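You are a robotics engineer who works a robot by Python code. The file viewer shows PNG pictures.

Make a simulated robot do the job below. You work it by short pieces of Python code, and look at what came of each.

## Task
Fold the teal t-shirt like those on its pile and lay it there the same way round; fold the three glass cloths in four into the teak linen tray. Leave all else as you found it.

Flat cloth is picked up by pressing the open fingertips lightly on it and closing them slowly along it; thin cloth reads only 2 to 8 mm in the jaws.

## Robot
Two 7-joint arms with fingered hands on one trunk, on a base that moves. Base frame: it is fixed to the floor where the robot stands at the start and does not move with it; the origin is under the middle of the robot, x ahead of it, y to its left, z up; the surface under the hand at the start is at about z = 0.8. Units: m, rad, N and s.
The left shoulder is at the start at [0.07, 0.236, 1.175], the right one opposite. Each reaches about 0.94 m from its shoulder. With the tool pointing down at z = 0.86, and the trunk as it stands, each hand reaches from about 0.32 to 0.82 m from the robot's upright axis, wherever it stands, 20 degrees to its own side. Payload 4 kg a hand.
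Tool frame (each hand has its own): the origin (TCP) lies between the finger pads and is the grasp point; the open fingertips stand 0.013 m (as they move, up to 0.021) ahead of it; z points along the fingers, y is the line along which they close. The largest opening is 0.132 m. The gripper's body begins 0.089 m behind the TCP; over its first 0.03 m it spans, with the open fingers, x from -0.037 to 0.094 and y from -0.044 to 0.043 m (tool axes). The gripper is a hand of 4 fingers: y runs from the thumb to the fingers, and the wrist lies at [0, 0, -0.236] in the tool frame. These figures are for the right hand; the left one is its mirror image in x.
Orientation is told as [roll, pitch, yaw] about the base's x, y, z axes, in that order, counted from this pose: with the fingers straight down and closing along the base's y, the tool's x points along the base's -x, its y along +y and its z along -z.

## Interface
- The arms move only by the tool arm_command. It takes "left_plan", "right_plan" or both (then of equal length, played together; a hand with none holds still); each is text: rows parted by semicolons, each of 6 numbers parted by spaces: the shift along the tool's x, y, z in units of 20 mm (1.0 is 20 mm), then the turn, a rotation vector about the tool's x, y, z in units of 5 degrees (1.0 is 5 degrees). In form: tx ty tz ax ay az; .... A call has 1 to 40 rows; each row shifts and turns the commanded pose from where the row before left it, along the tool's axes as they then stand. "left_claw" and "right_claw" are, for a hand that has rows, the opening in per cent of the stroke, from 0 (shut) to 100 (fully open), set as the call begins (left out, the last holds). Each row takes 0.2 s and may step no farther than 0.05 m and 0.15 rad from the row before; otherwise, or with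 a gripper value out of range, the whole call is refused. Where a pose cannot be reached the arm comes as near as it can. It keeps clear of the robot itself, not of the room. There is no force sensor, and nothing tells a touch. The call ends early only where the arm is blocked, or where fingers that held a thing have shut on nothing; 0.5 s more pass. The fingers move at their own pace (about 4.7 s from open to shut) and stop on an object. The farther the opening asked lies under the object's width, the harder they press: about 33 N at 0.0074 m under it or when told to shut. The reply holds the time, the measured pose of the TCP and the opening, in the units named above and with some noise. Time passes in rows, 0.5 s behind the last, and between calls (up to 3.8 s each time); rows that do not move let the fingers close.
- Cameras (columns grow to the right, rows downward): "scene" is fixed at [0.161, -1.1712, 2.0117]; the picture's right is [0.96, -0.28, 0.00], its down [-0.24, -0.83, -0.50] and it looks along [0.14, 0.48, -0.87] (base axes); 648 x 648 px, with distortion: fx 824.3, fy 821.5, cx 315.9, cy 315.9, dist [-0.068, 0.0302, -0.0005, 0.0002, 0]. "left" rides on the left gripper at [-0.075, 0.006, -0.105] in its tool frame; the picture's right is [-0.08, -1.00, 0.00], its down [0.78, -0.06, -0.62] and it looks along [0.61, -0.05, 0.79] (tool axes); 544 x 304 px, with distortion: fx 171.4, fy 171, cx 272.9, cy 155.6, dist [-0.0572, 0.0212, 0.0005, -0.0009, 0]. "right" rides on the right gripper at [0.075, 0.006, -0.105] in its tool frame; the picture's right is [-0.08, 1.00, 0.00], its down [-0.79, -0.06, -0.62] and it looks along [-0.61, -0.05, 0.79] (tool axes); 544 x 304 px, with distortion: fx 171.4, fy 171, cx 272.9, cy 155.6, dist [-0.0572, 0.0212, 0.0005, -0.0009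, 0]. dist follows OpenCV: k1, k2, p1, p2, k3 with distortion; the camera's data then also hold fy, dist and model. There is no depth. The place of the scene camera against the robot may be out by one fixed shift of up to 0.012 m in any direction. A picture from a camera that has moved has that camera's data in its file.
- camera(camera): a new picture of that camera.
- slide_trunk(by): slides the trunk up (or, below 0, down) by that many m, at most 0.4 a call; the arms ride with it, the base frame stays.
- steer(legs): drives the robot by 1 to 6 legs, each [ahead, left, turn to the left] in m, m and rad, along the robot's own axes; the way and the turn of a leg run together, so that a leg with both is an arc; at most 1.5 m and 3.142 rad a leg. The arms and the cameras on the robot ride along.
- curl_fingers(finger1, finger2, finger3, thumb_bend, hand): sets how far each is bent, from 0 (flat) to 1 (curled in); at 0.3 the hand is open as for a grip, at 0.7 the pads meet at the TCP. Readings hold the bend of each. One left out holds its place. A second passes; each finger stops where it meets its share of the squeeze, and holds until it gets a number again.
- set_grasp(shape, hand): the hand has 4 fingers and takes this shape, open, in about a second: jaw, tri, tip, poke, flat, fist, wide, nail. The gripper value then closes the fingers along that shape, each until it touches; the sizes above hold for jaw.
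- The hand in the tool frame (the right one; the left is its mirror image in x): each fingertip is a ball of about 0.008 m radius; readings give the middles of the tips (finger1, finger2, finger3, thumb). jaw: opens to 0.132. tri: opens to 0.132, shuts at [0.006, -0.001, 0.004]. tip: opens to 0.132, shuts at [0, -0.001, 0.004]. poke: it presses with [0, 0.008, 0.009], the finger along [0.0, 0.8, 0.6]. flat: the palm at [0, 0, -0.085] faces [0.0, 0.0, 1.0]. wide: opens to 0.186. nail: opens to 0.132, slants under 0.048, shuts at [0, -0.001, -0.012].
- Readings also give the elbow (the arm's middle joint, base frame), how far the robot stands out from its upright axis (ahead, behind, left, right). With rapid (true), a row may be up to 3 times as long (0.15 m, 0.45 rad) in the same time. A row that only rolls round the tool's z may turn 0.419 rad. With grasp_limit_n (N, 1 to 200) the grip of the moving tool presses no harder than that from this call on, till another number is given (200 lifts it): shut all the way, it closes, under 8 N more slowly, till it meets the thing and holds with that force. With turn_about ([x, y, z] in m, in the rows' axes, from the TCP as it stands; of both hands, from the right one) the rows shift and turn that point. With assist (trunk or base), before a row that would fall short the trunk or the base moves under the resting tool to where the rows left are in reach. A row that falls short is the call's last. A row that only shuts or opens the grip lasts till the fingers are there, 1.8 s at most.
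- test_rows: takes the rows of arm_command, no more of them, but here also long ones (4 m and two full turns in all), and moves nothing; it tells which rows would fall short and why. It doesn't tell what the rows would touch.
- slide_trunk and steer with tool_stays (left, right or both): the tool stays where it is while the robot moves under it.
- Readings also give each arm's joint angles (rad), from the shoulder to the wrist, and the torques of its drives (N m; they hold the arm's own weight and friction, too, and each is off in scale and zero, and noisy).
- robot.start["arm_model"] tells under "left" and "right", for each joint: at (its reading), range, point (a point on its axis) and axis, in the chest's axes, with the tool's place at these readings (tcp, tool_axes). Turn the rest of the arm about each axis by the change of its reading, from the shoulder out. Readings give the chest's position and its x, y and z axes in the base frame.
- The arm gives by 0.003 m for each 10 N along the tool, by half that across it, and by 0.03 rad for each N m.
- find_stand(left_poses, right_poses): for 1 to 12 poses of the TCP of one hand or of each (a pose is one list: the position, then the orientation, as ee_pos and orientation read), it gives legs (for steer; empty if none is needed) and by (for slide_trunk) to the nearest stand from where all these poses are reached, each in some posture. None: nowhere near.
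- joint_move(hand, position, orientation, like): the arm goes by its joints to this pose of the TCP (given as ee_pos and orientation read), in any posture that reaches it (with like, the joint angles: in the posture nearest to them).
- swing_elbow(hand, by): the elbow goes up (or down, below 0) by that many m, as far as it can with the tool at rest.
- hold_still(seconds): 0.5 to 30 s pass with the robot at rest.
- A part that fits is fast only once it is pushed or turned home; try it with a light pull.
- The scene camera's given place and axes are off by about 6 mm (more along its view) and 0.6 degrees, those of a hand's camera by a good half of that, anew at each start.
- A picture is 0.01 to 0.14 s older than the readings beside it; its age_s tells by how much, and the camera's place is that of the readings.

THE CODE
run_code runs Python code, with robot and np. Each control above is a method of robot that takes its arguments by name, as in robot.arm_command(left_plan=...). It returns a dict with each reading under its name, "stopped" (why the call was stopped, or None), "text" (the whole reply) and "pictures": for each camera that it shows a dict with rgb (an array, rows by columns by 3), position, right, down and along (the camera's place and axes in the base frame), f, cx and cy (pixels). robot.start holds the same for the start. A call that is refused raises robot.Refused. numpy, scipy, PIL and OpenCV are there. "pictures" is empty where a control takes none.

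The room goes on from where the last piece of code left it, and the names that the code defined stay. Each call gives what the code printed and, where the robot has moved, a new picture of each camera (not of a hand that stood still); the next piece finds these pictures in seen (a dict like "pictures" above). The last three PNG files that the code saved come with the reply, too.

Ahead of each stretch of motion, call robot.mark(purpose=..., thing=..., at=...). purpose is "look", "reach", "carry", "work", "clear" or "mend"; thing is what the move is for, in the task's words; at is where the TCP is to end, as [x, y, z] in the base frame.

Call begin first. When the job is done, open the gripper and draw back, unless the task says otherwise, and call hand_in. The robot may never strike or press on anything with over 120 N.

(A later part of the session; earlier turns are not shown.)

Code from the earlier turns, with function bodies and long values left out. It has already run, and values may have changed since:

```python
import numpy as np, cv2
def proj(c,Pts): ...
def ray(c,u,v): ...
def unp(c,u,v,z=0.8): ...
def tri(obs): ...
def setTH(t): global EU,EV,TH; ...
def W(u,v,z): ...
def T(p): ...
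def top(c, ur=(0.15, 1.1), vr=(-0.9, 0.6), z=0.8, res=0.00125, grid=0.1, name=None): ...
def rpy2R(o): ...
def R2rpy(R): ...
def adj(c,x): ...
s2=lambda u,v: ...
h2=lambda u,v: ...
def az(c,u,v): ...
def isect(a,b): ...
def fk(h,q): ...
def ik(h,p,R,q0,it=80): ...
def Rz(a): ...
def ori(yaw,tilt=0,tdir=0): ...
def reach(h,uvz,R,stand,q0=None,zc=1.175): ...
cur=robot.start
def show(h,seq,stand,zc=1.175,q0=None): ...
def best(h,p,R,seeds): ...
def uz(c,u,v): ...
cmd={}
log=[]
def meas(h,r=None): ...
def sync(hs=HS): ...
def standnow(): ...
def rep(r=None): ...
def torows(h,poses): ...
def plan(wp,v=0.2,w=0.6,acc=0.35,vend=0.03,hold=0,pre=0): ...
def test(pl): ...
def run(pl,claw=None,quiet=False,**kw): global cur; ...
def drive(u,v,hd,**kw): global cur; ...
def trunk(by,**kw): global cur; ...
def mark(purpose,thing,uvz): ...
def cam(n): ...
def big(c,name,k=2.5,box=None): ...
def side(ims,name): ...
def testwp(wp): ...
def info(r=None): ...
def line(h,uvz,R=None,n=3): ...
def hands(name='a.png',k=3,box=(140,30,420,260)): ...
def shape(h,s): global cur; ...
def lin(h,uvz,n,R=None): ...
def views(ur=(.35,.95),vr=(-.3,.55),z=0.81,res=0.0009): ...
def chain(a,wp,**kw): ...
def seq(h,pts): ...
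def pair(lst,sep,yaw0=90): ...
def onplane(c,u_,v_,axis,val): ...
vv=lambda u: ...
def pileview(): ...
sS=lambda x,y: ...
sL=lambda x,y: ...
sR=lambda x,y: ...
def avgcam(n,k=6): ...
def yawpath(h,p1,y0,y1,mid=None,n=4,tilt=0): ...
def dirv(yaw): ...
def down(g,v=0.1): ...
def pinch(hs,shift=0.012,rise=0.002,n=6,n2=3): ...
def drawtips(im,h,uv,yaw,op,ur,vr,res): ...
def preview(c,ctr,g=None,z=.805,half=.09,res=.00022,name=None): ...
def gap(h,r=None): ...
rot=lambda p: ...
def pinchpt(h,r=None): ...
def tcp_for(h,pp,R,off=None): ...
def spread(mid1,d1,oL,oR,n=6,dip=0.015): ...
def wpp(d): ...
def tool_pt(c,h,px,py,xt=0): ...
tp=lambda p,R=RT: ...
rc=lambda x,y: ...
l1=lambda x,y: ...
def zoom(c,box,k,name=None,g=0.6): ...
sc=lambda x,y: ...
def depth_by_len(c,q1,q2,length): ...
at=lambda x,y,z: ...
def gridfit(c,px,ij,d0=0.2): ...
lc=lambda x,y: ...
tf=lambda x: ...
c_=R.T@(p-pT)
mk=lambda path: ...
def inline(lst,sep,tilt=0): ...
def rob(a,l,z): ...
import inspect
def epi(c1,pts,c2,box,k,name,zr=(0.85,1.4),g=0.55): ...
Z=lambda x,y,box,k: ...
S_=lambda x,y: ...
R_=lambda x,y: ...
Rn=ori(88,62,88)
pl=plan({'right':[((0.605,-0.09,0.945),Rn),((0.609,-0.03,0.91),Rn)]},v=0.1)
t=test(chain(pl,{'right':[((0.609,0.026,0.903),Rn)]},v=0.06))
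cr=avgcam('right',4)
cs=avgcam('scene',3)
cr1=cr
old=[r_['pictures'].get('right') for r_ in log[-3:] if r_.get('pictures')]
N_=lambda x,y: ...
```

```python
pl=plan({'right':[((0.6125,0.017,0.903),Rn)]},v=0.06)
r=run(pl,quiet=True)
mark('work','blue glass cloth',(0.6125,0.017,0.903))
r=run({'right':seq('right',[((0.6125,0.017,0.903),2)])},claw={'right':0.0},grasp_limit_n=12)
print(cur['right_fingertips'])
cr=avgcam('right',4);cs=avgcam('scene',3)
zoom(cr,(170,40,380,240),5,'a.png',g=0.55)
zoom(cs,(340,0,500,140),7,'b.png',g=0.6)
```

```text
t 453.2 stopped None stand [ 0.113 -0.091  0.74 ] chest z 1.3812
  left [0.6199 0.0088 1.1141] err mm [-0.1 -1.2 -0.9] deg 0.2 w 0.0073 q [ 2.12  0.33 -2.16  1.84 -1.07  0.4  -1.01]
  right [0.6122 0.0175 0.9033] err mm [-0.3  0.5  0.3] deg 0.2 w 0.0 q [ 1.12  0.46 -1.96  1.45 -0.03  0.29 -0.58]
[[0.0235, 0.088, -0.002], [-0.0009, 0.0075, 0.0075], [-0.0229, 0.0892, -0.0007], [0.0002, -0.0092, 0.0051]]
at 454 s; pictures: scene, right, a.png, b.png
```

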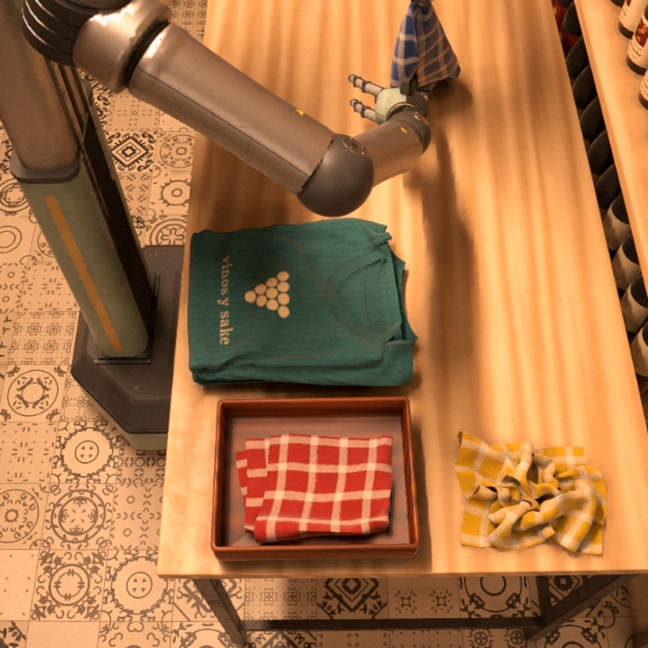

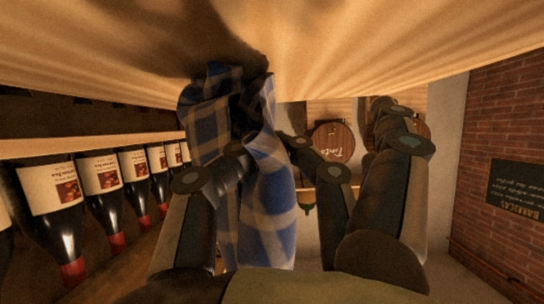

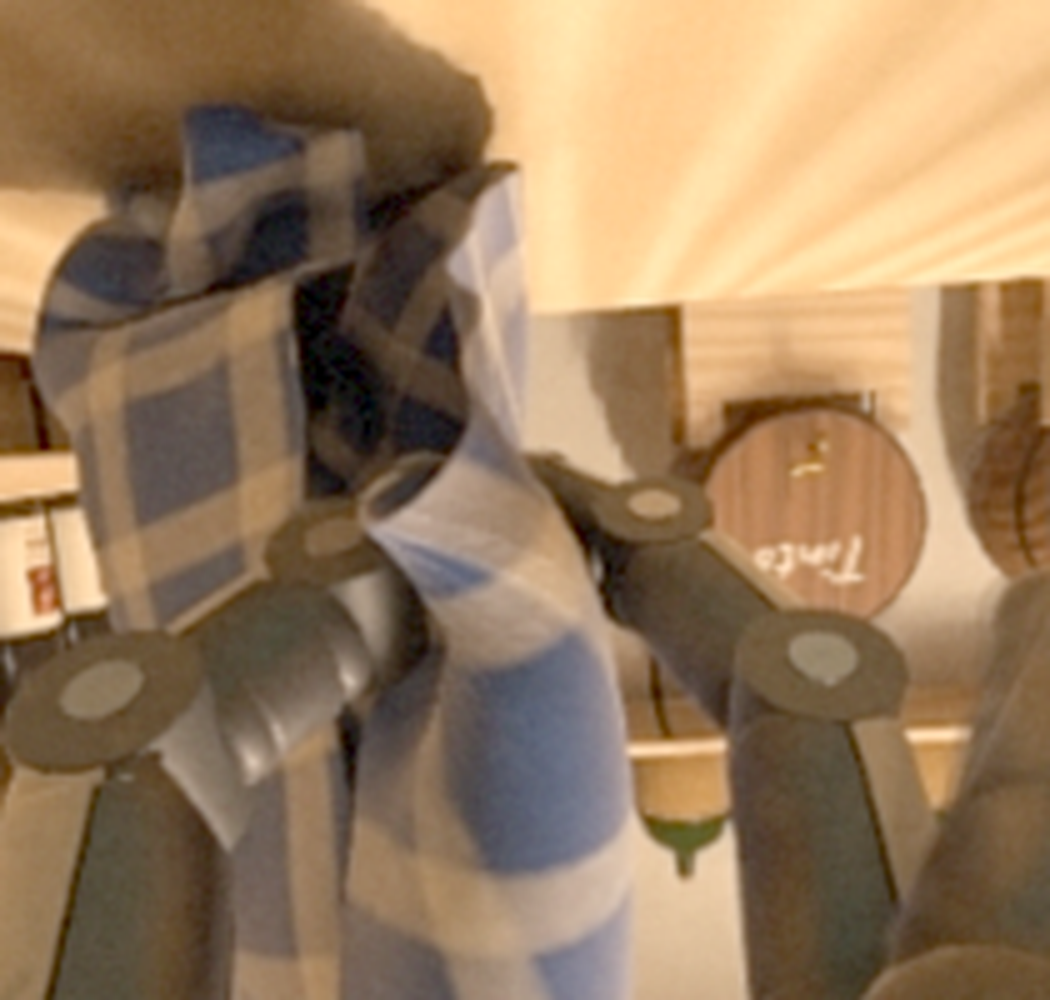

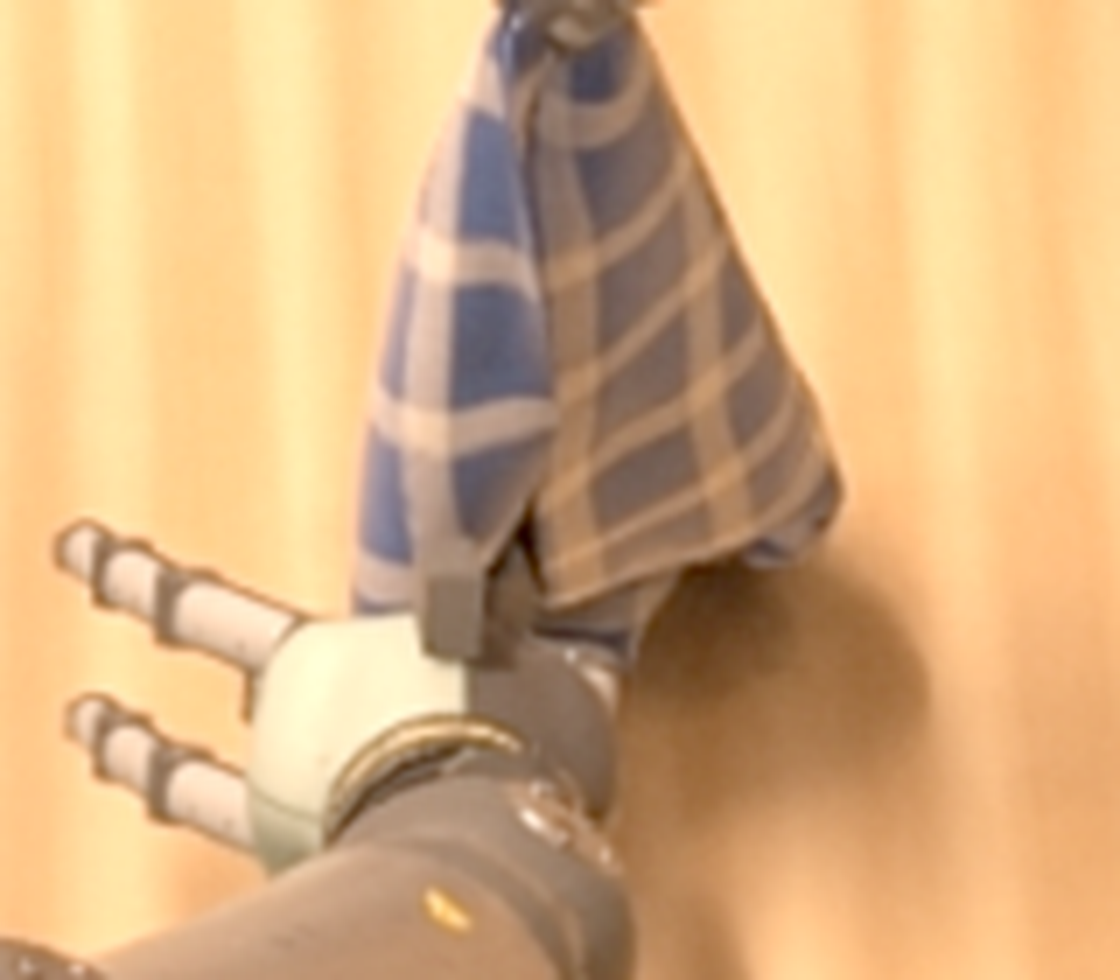

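```python
def yawof(h):
    y=T(cmd[h][1][:,1]);return np.degrees(np.arctan2(y[1],y[0]))-90
y0=yawof('left');print(y0)
oL=lambda s: ori(y0+(85-y0)*s,0,0)
oR=lambda s: ori(88-88*s,62*(1-s)**1.3,88-88*s)
wp=spread((0.595,-0.112,0.90),(0.208,-0.01,0.035),oL,oR,n=6,dip=0.012)
for h in wp: print(h,[np.round(p,3).tolist() for p,_ in wp[h]])
mark('work','blue glass cloth',tuple(wp['right'][-1][0]))
pl=plan(wp,v=0.12,w=0.55)
t=test(pl);print(t['text'][:200])
if 'short' not in t['text']:
    r=run(pl)
print(cur['right_fingertips'],cur['left_fingertips'])
cl=avgcam('left',3);cr=avgcam('right',3);cs=avgcam('scene',3)
side([big(cl,None,1.7),big(cr,None,1.7)],'a.png')
zoom(cs,(260,0,560,240),5,'b.png',g=0.7)
```

```text
38.95803865959104
start sep 0.21346266301579134
left [[0.639, -0.012, 1.09], [0.656, -0.033, 1.061], [0.67, -0.054, 1.03], [0.682, -0.075, 0.996], [0.691, -0.096, 0.959], [0.696, -0.116, 0.919]]
right [[0.585, -0.003, 0.893], [0.56, -0.022, 0.888], [0.538, -0.042, 0.884], [0.519, -0.063, 0.883], [0.503, -0.084, 0.885], [0.491, -0.106, 0.889]]
19 rows: every row is in reach
left fingertips at the last pose, as now bent (base frame): [[0.576, -0.25, 0.915], [0.635, -0.296, 0.916], [0.56, -0.293, 0.915], [0.651, -0.302, 0.917]]
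right fingertips at the last pose, as now bent (base frame): [[0.443, -0.151, 0.885], [0.447, -0.226, 0.882], [0.489, -0.159, 0.887], [0.443, -0.241, 0.884]]
every row is in reach
left fingertips at the last pose, as now bent (base frame): [[0.576, -0.25, 0.915], [0.635, -0.296, 0.916], [0.56, -0.293, 0.915], [0.651, -0.302, 0.917]]
right fingertips at the
t 458.9 stopped None stand [ 0.113 -0.091  0.74 ] chest z 1.3814
  left [ 0.6975 -0.1187  0.9194] err mm [ 1.1 -2.3  0.1] deg 0.3 w 0.0073 q [ 1.57 -0.13 -2.18  1.03 -1.03  0.29 -0.42]
  right [ 0.4903 -0.1062  0.8892] err mm [-0.3 -0.   0.4] deg 0.3 w 0.0 q [ 1.36  0.22 -1.92  1.85 -1.24 -0.31  1.62]
[[0.0227, 0.0779, 0.0042], [-0.0001, 0.008, 0.0074], [-0.0232, 0.0786, 0.0041], [0.0002, -0.0092, 0.0051]] [[-0.0232, 0.0778, 0.0043], [0.0003, 0.0055, 0.0022], [0.0236, 0.0784, 0.004], [0.0004, -0.0107, 0.0014]]
at 459 s; pictures: scene, right, left, a.png, b.png
```

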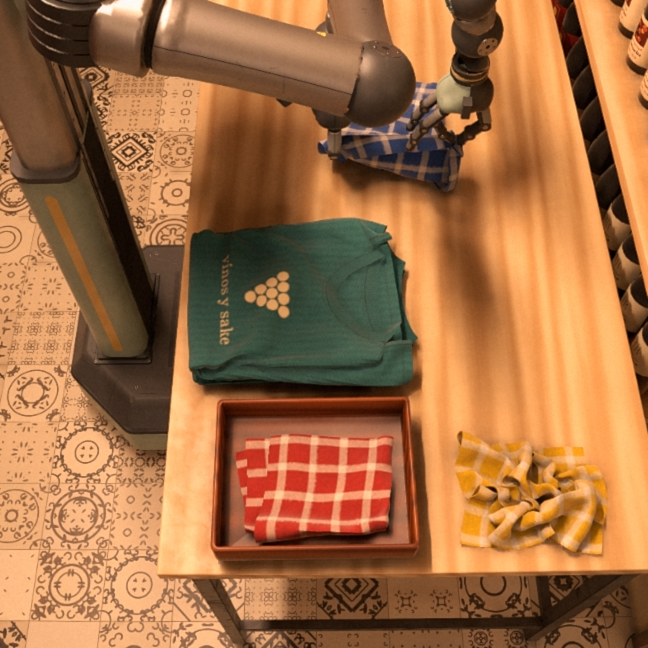

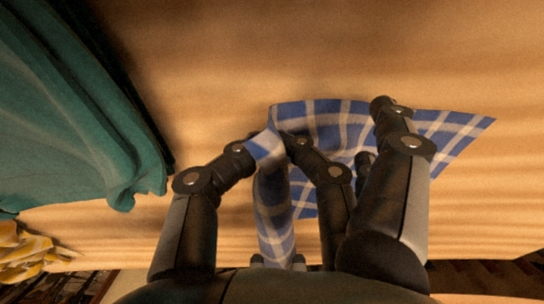

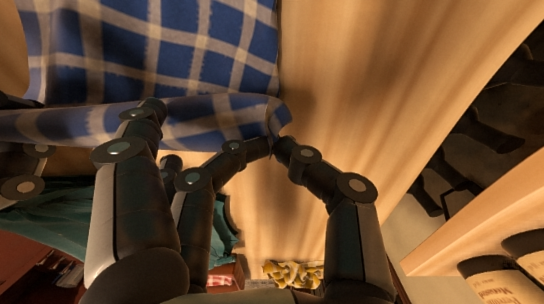

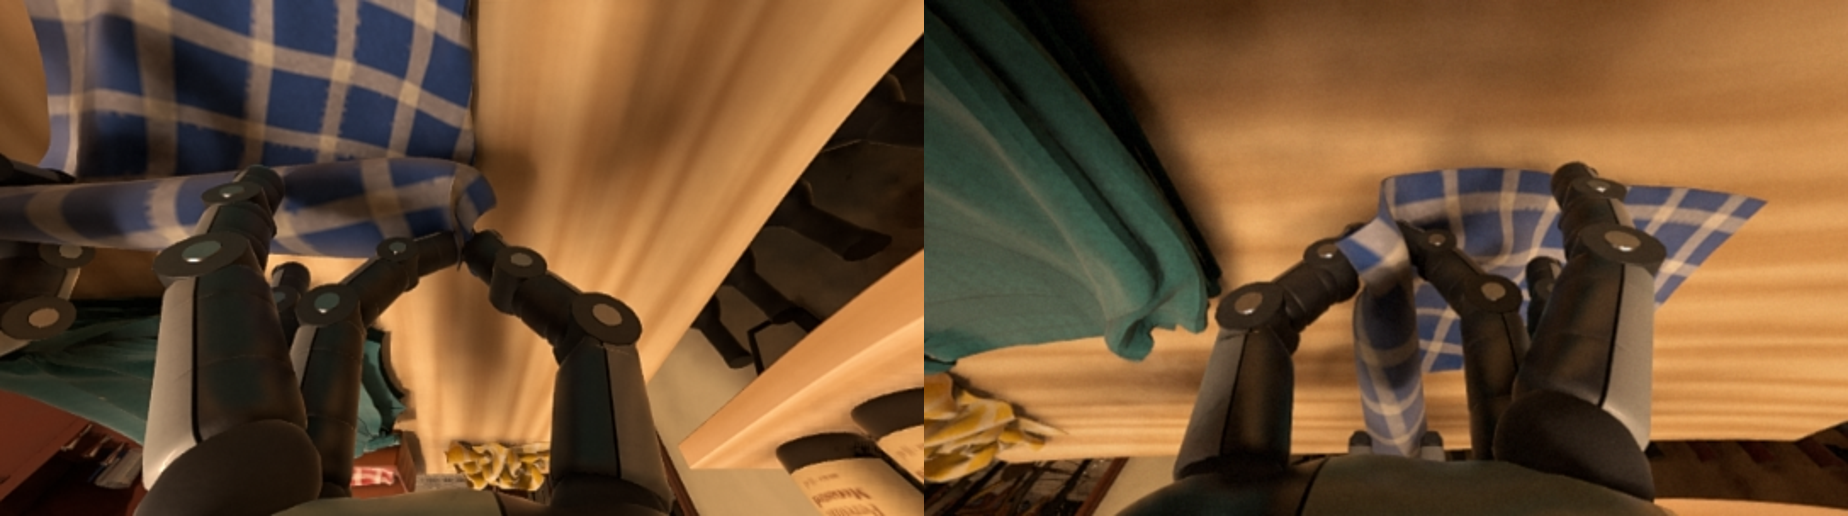

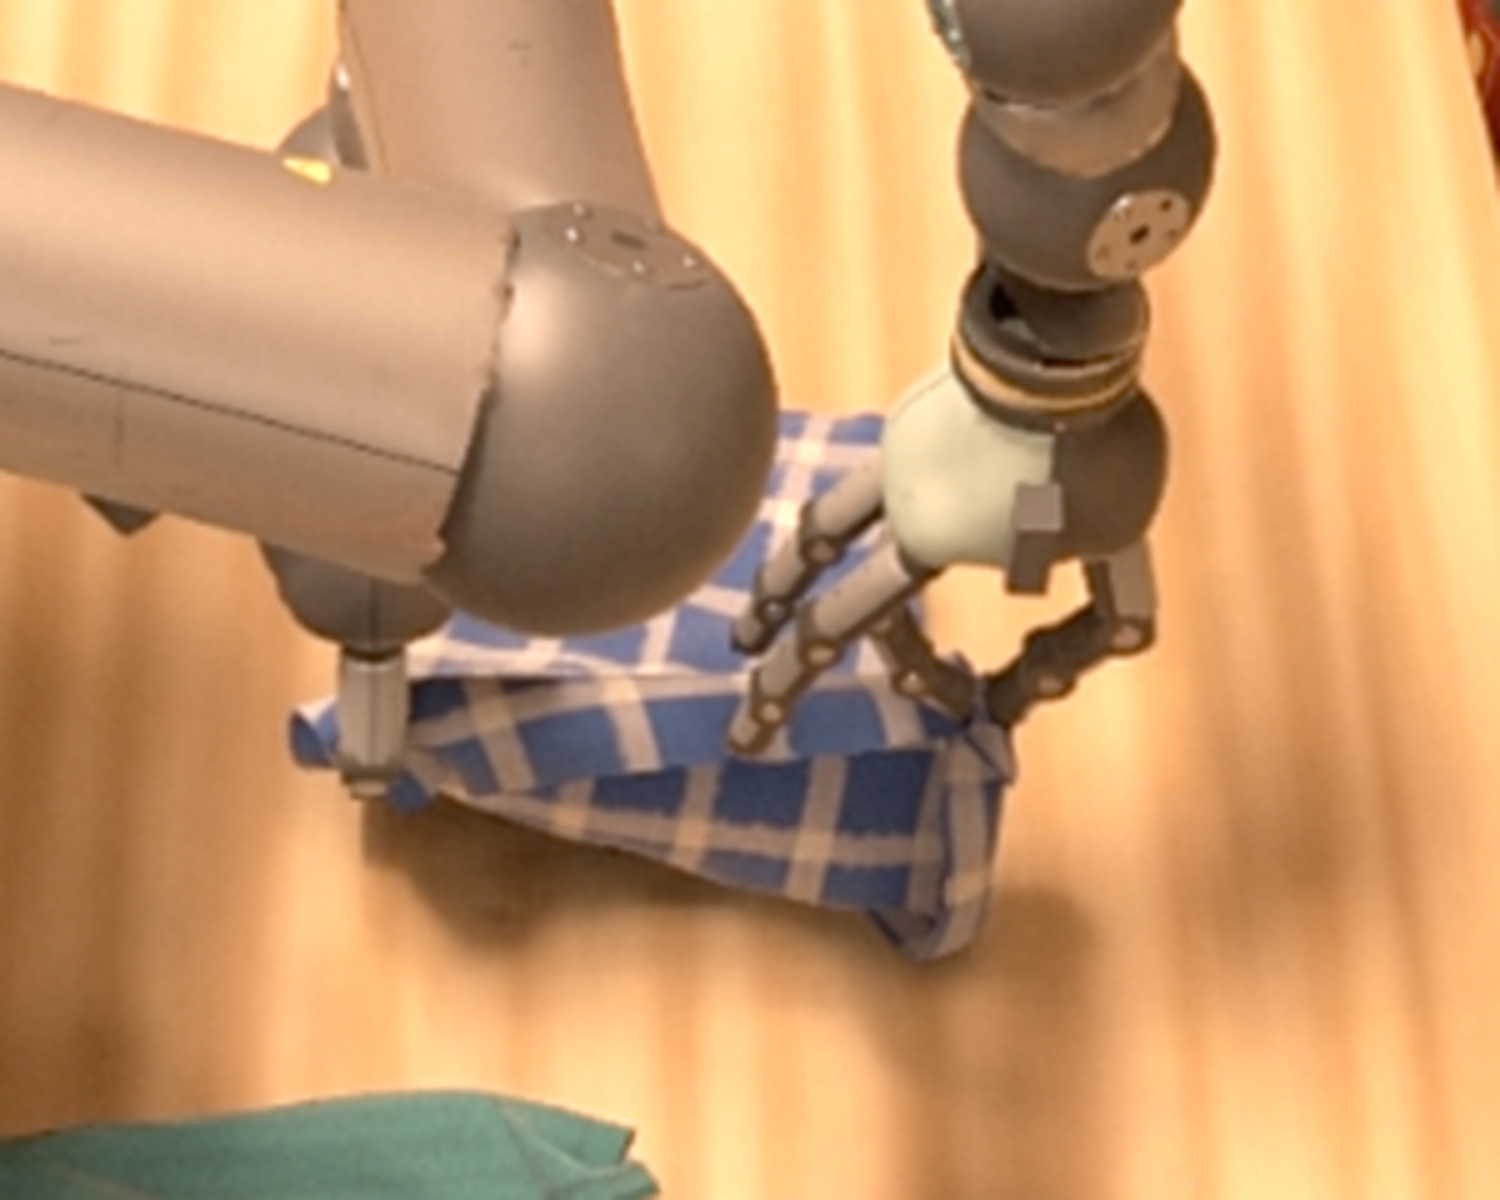

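```python
RL=cmd['left'][1];RR=ori(0,1,90)
mark('work','blue glass cloth',(0.495,-0.11,0.8185))
wp={'right':[((0.493,-0.128,0.865),RR),((0.495,-0.138,0.84),RR),((0.495,-0.126,0.8195),RR)],
    'left':[((0.698,-0.135,0.90),RL),((0.70,-0.15,0.88),RL),((0.70,-0.155,0.865),RL)]}
pl=plan(wp,v=0.07,vend=0.015)
t=test(pl);print(t['text'][:200])
if 'short' not in t['text']:
    r=run(pl)
cl=avgcam('left',3);cr=avgcam('right',3);cs=avgcam('scene',3)
zoom(cr,(150,40,420,260),5,'a.png',g=0.55)
zoom(cs,(280,80,500,240),6,'b.png',g=0.6)
```

```text
7 rows: every row is in reach
left fingertips at the last pose, as now bent (base frame): [[0.569, -0.288, 0.861], [0.628, -0.335, 0.862], [0.553, -0.331, 0.861], [0.644, -0.34, 0.863]]
right fingertips at the last pose, as now bent (base frame): [[0.442, -0.171, 0.817], [0.446, -0.245, 0.812], [0.487, -0.184, 0.817], [0.442, -0.261, 0.814]]
every row is in reach
left fingertips at the last pose, as now bent (base frame): [[0.569, -0.288, 0.861], [0.628, -0.335, 0.862], [0.553, -0.331, 0.861], [0.644, -0.34, 0.863]]
right fingertips at th
t 460.9 stopped None stand [ 0.113 -0.091  0.74 ] chest z 1.3817
  left [ 0.7012 -0.1583  0.8654] err mm [ 1.2 -3.3  0.4] deg 0.2 w 0.0073 q [ 1.36 -0.34 -2.22  0.6  -1.06  0.34 -0.58]
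  right [ 0.4951 -0.1258  0.8211] err mm [0.1 0.2 1.6] deg 0.2 w 0.0 q [ 1.25  0.26 -2.    1.72 -1.09 -0.38  1.44]
at 462 s; pictures: scene, right, left, a.png, b.png
```

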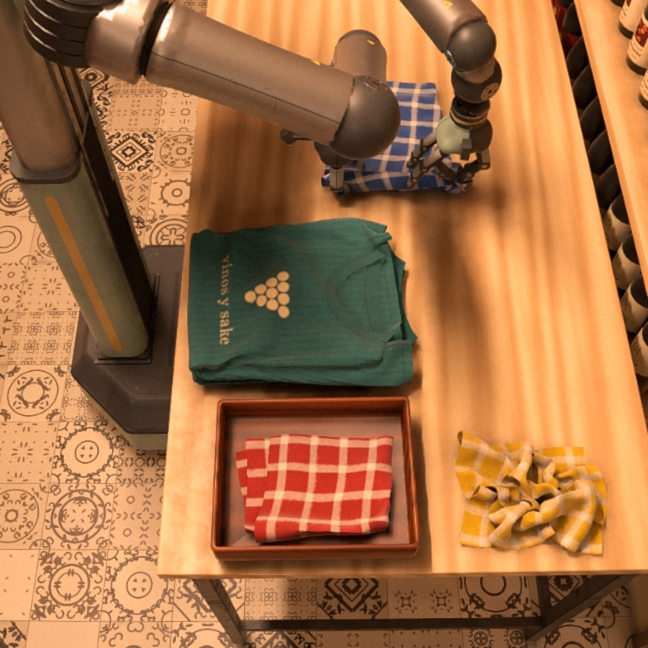

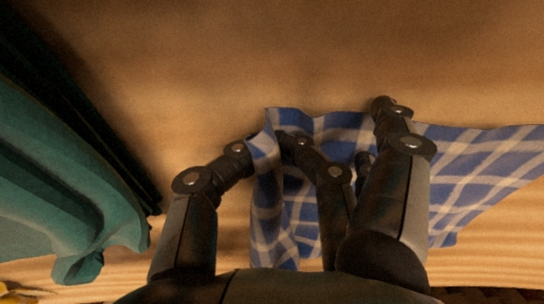

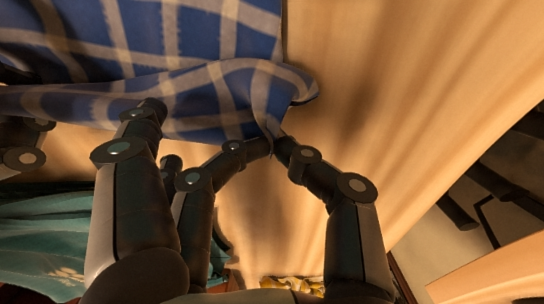

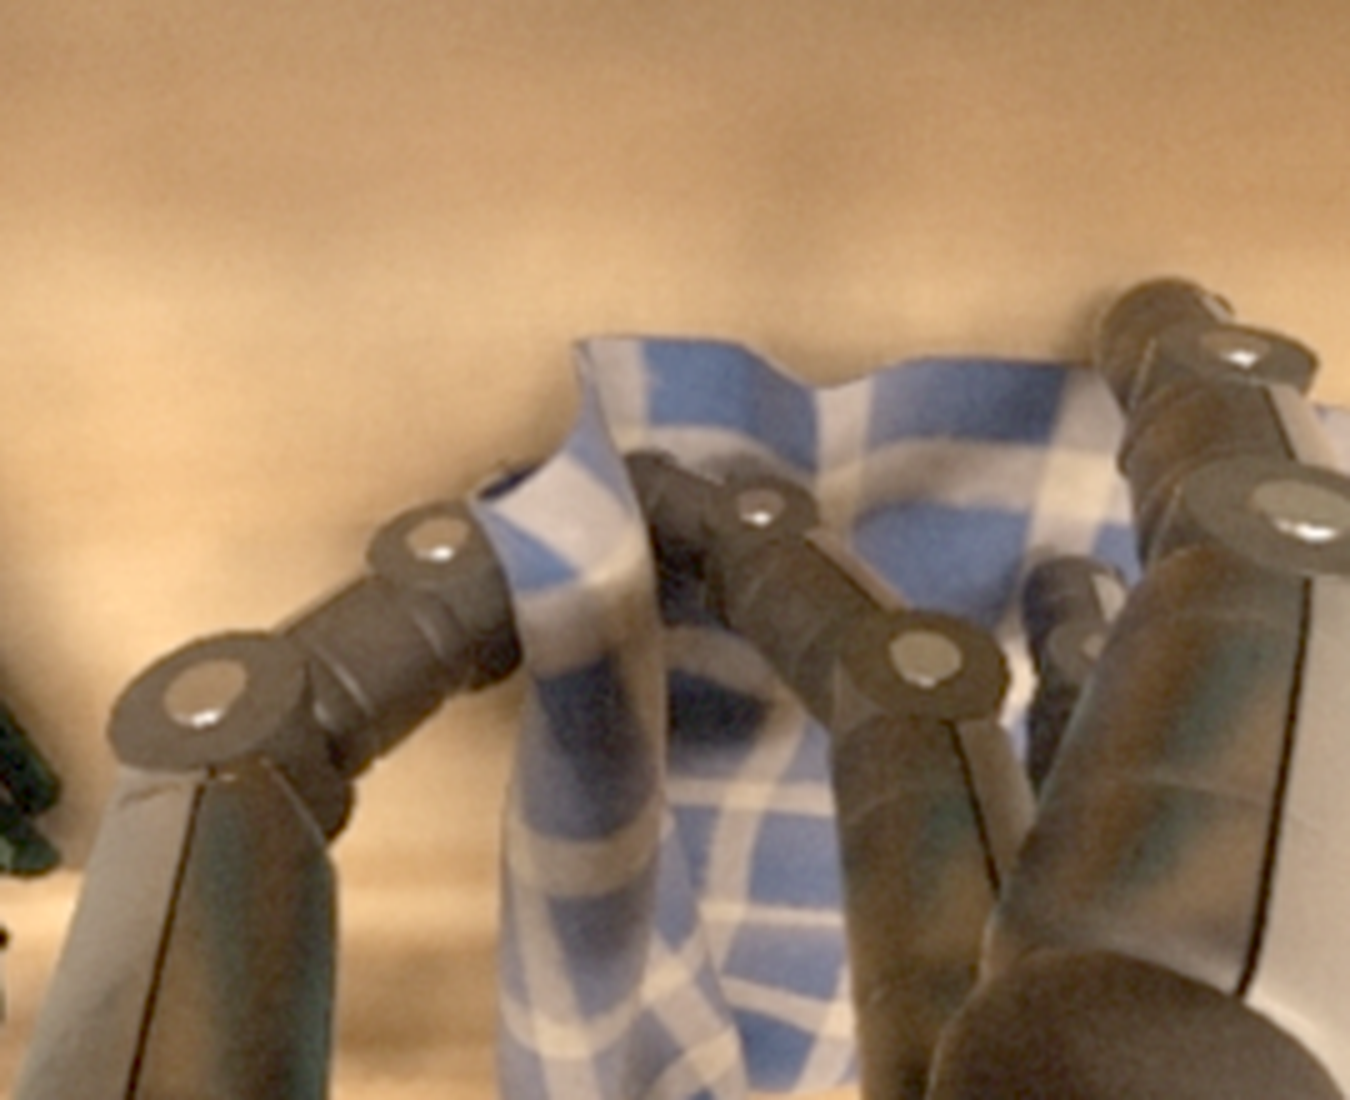

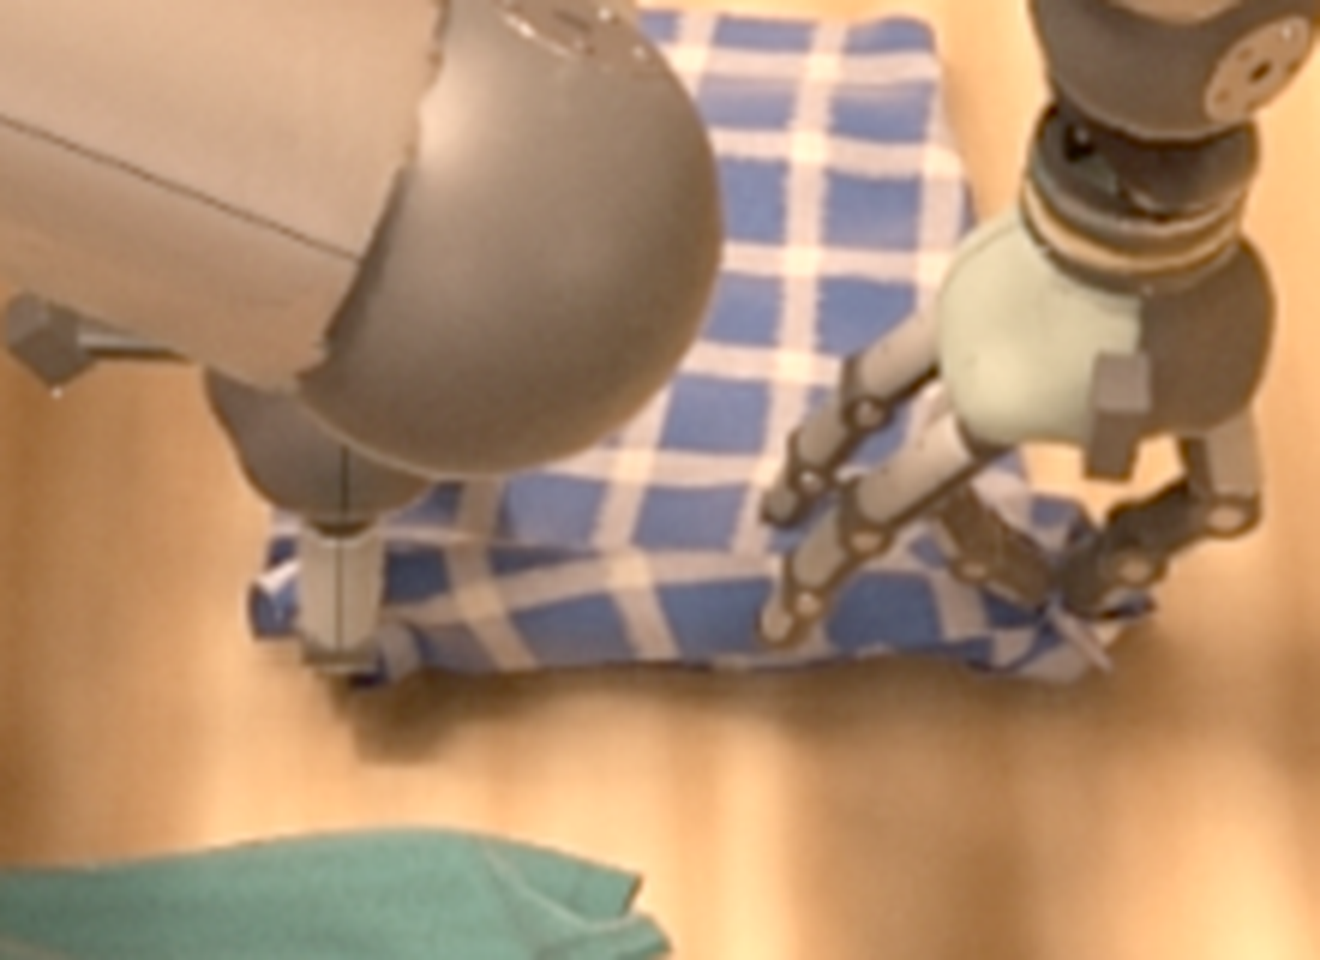

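```python
pl={'right':seq('right',[((0.495,-0.120,0.8178),3),((0.495,-0.112,0.8172),5)])}
r=run(pl,claw={'right':0.078})
print(cur['right_fingertips'])
cr=avgcam('right',3);cs=avgcam('scene',3)
zoom(cr,(150,40,420,260),5,'a.png',g=0.55)
zoom(cs,(280,80,500,240),6,'b.png',g=0.6)
```

```text
t 464.8 stopped None stand [ 0.113 -0.091  0.74 ] chest z 1.3816
  left [ 0.701  -0.1579  0.8653] err mm [ 1.  -2.9  0.3] deg 0.3 w 0.0073 q [ 1.36 -0.33 -2.22  0.6  -1.06  0.33 -0.58]
  right [ 0.4947 -0.1121  0.818 ] err mm [-0.3 -0.1  0.8] deg 0.2 w 0.0418 q [ 1.23  0.22 -1.99  1.68 -1.1  -0.38  1.44]
[[0.0235, 0.0878, -0.0018], [-0.0003, 0.0272, 0.0035], [-0.023, 0.0921, -0.003], [0.0001, -0.0288, 0.0032]]
at 465 s; pictures: scene, right, a.png, b.png
```

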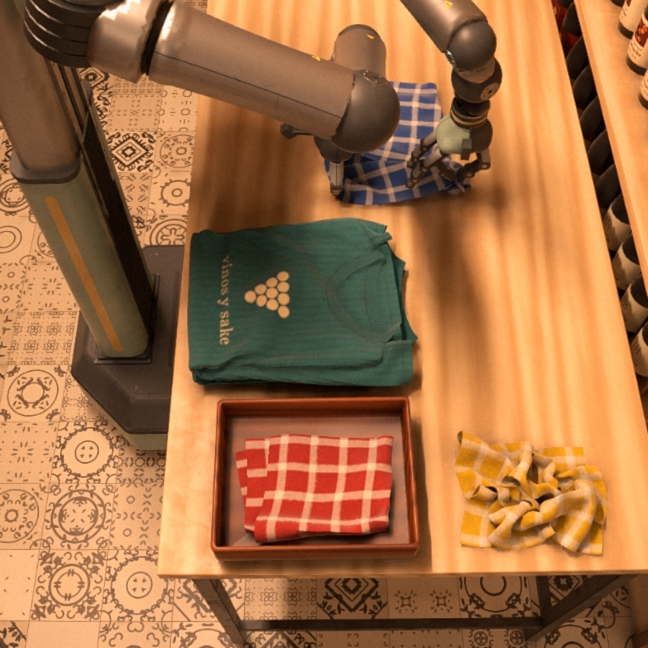

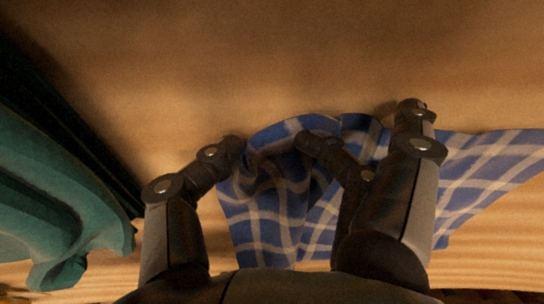

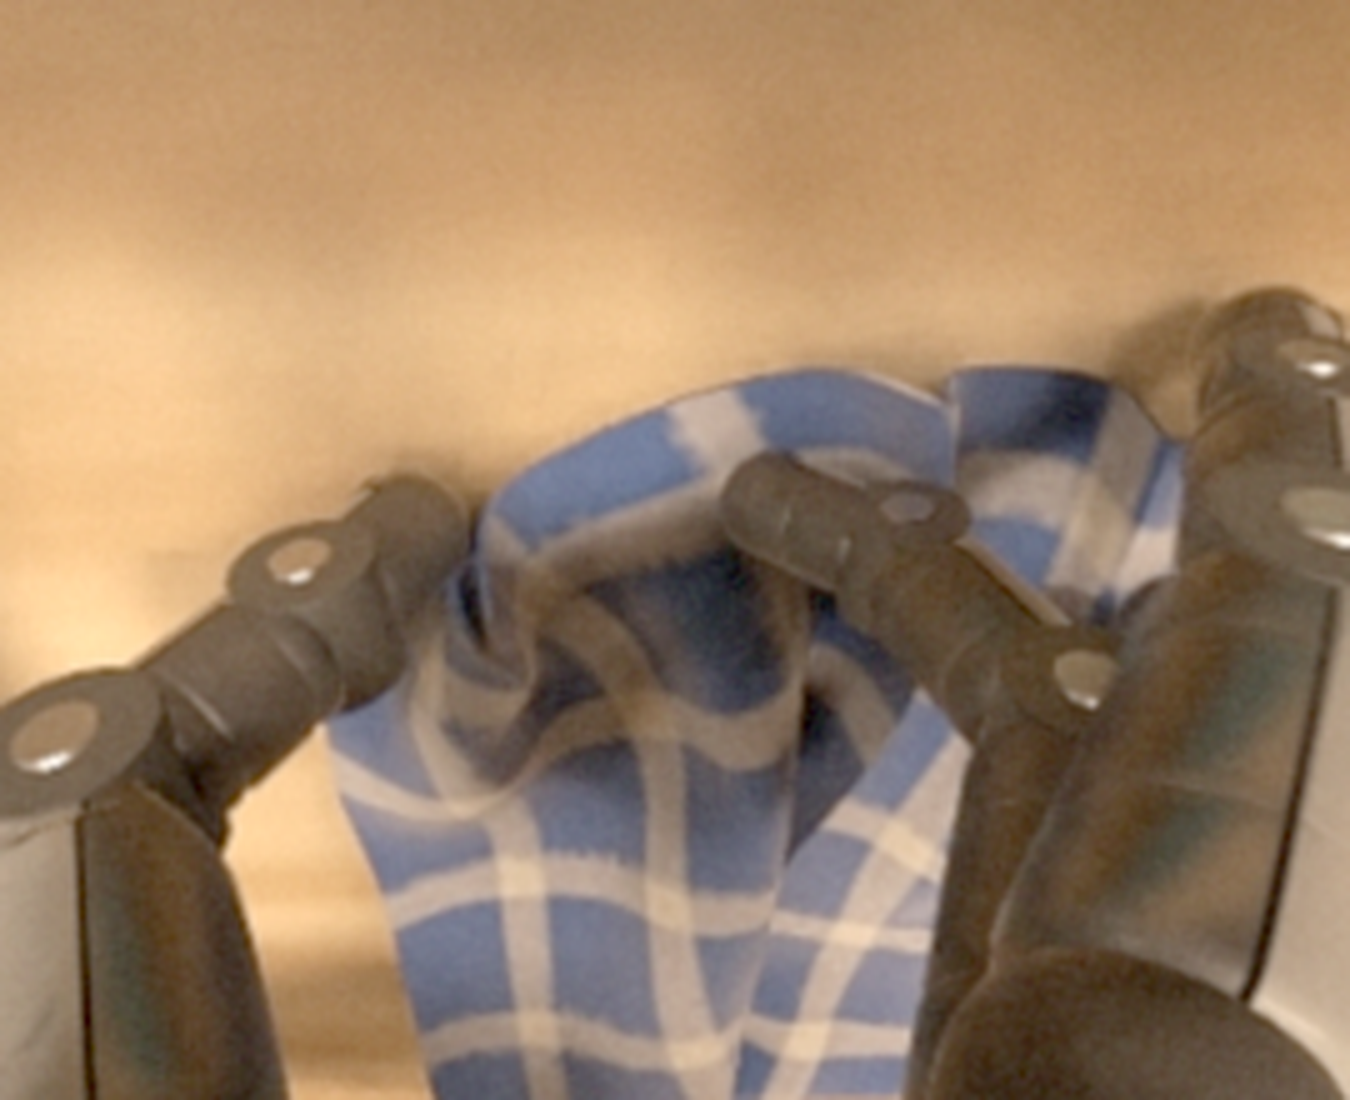

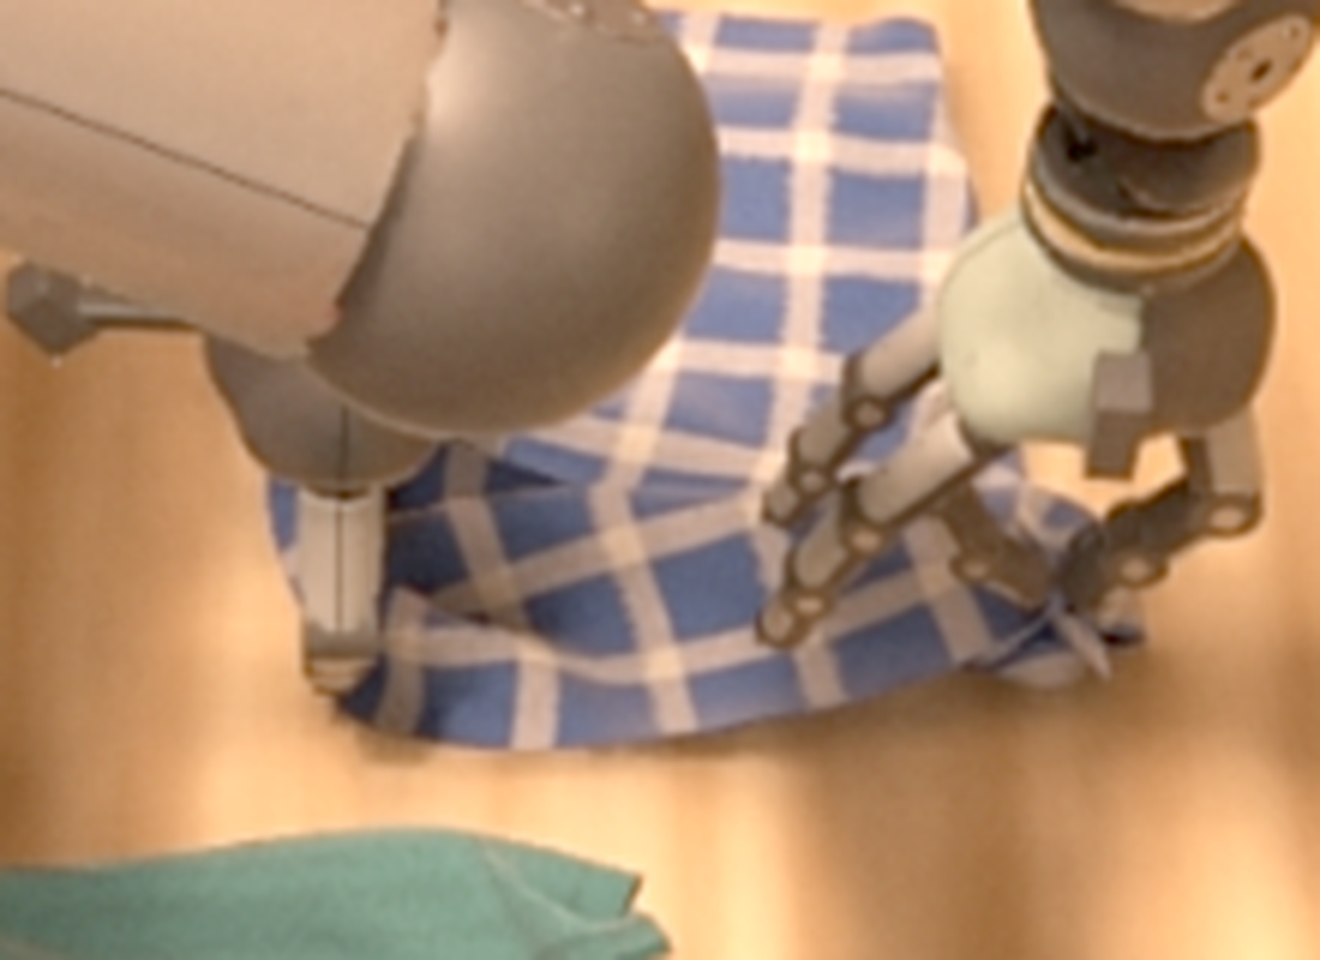

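```python
c_=T(onplane(cs,*Z(335,708,(280,80),6),0.807));print(c_)
c2=T(onplane(cs,*Z(535,748,(280,80),6),0.807));print(c2)
mark('reach','blue glass cloth',(0.527,-0.14,0.818))
wp={'right':[((0.496,-0.116,0.842),ori(3,1,93)),((0.505,-0.125,0.868),ori(35,1,125)),((0.52,-0.135,0.872),ori(68,1,158)),((0.527,-0.14,0.862),ori(88,1,178))]}
pl=plan(wp,v=0.12,w=0.7)
t=test(pl);print(t['text'][:200])
if 'short' not in t['text']:
    r=run(pl,claw={'right':0.04},grasp_limit_n=30)
cr=avgcam('right',4);cs=avgcam('scene',3)
preview(cr,(0.53,-0.13),((0.527,-0.14),88,0.04),z=0.807,half=0.08,res=0.0002,name='a.png')
zoom(cs,(280,80,500,240),6,'b.png',g=0.6)
zoom(cr,(150,20,420,220),5,'c.png',g=0.55)
```

```text
Traceback (most recent call last):
  File "code170", line 1, in <module>
    c_=T(onplane(cs,*Z(335,708,(280,80),6),0.807));print(c_)
         ~~~~~~~^^^^^^^^^^^^^^^^^^^^^^^^^^^^^^^^^
TypeError: onplane() missing 1 required positional argument: 'val'
at 465 s; pictures: none, as the robot has not moved
```

```python
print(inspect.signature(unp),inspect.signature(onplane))
def onz(c,q,z):
    o,d=ray(c,*q);return T(o+d*(z-o[2])/d[2])
print(onz(cs,Z(335,708,(280,80),6),0.807),onz(cs,Z(535,748,(280,80),6),0.807))
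mark('reach','blue glass cloth',(0.527,-0.14,0.818))
wp={'right':[((0.496,-0.116,0.842),ori(3,1,93)),((0.505,-0.125,0.868),ori(35,1,125)),((0.52,-0.133,0.872),ori(68,1,158)),((0.527,-0.138,0.862),ori(88,1,178))]}
pl=plan(wp,v=0.12,w=0.7)
t=test(pl);print(t['text'][:200])
if 'short' not in t['text']:
    r=run(pl,claw={'right':0.04},grasp_limit_n=30)
cr=avgcam('right',4);cs=avgcam('scene',3)
preview(cr,(0.53,-0.13),((0.527,-0.138),88,0.04),z=0.807,half=0.08,res=0.0002,name='a.png')
zoom(cs,(280,80,500,240),6,'b.png',g=0.6)
zoom(cr,(150,20,420,220),5,'c.png',g=0.55)
```

```text
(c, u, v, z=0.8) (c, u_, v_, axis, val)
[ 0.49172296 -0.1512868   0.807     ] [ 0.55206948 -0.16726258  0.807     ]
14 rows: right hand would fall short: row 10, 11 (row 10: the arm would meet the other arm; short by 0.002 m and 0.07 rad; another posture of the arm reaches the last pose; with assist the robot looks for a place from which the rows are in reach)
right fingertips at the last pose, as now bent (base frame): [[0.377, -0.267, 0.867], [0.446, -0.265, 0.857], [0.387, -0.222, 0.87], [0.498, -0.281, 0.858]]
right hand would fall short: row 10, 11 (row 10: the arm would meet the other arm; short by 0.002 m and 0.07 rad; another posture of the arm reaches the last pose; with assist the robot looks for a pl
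at 465 s; pictures: scene, a.png, b.png, c.png
```

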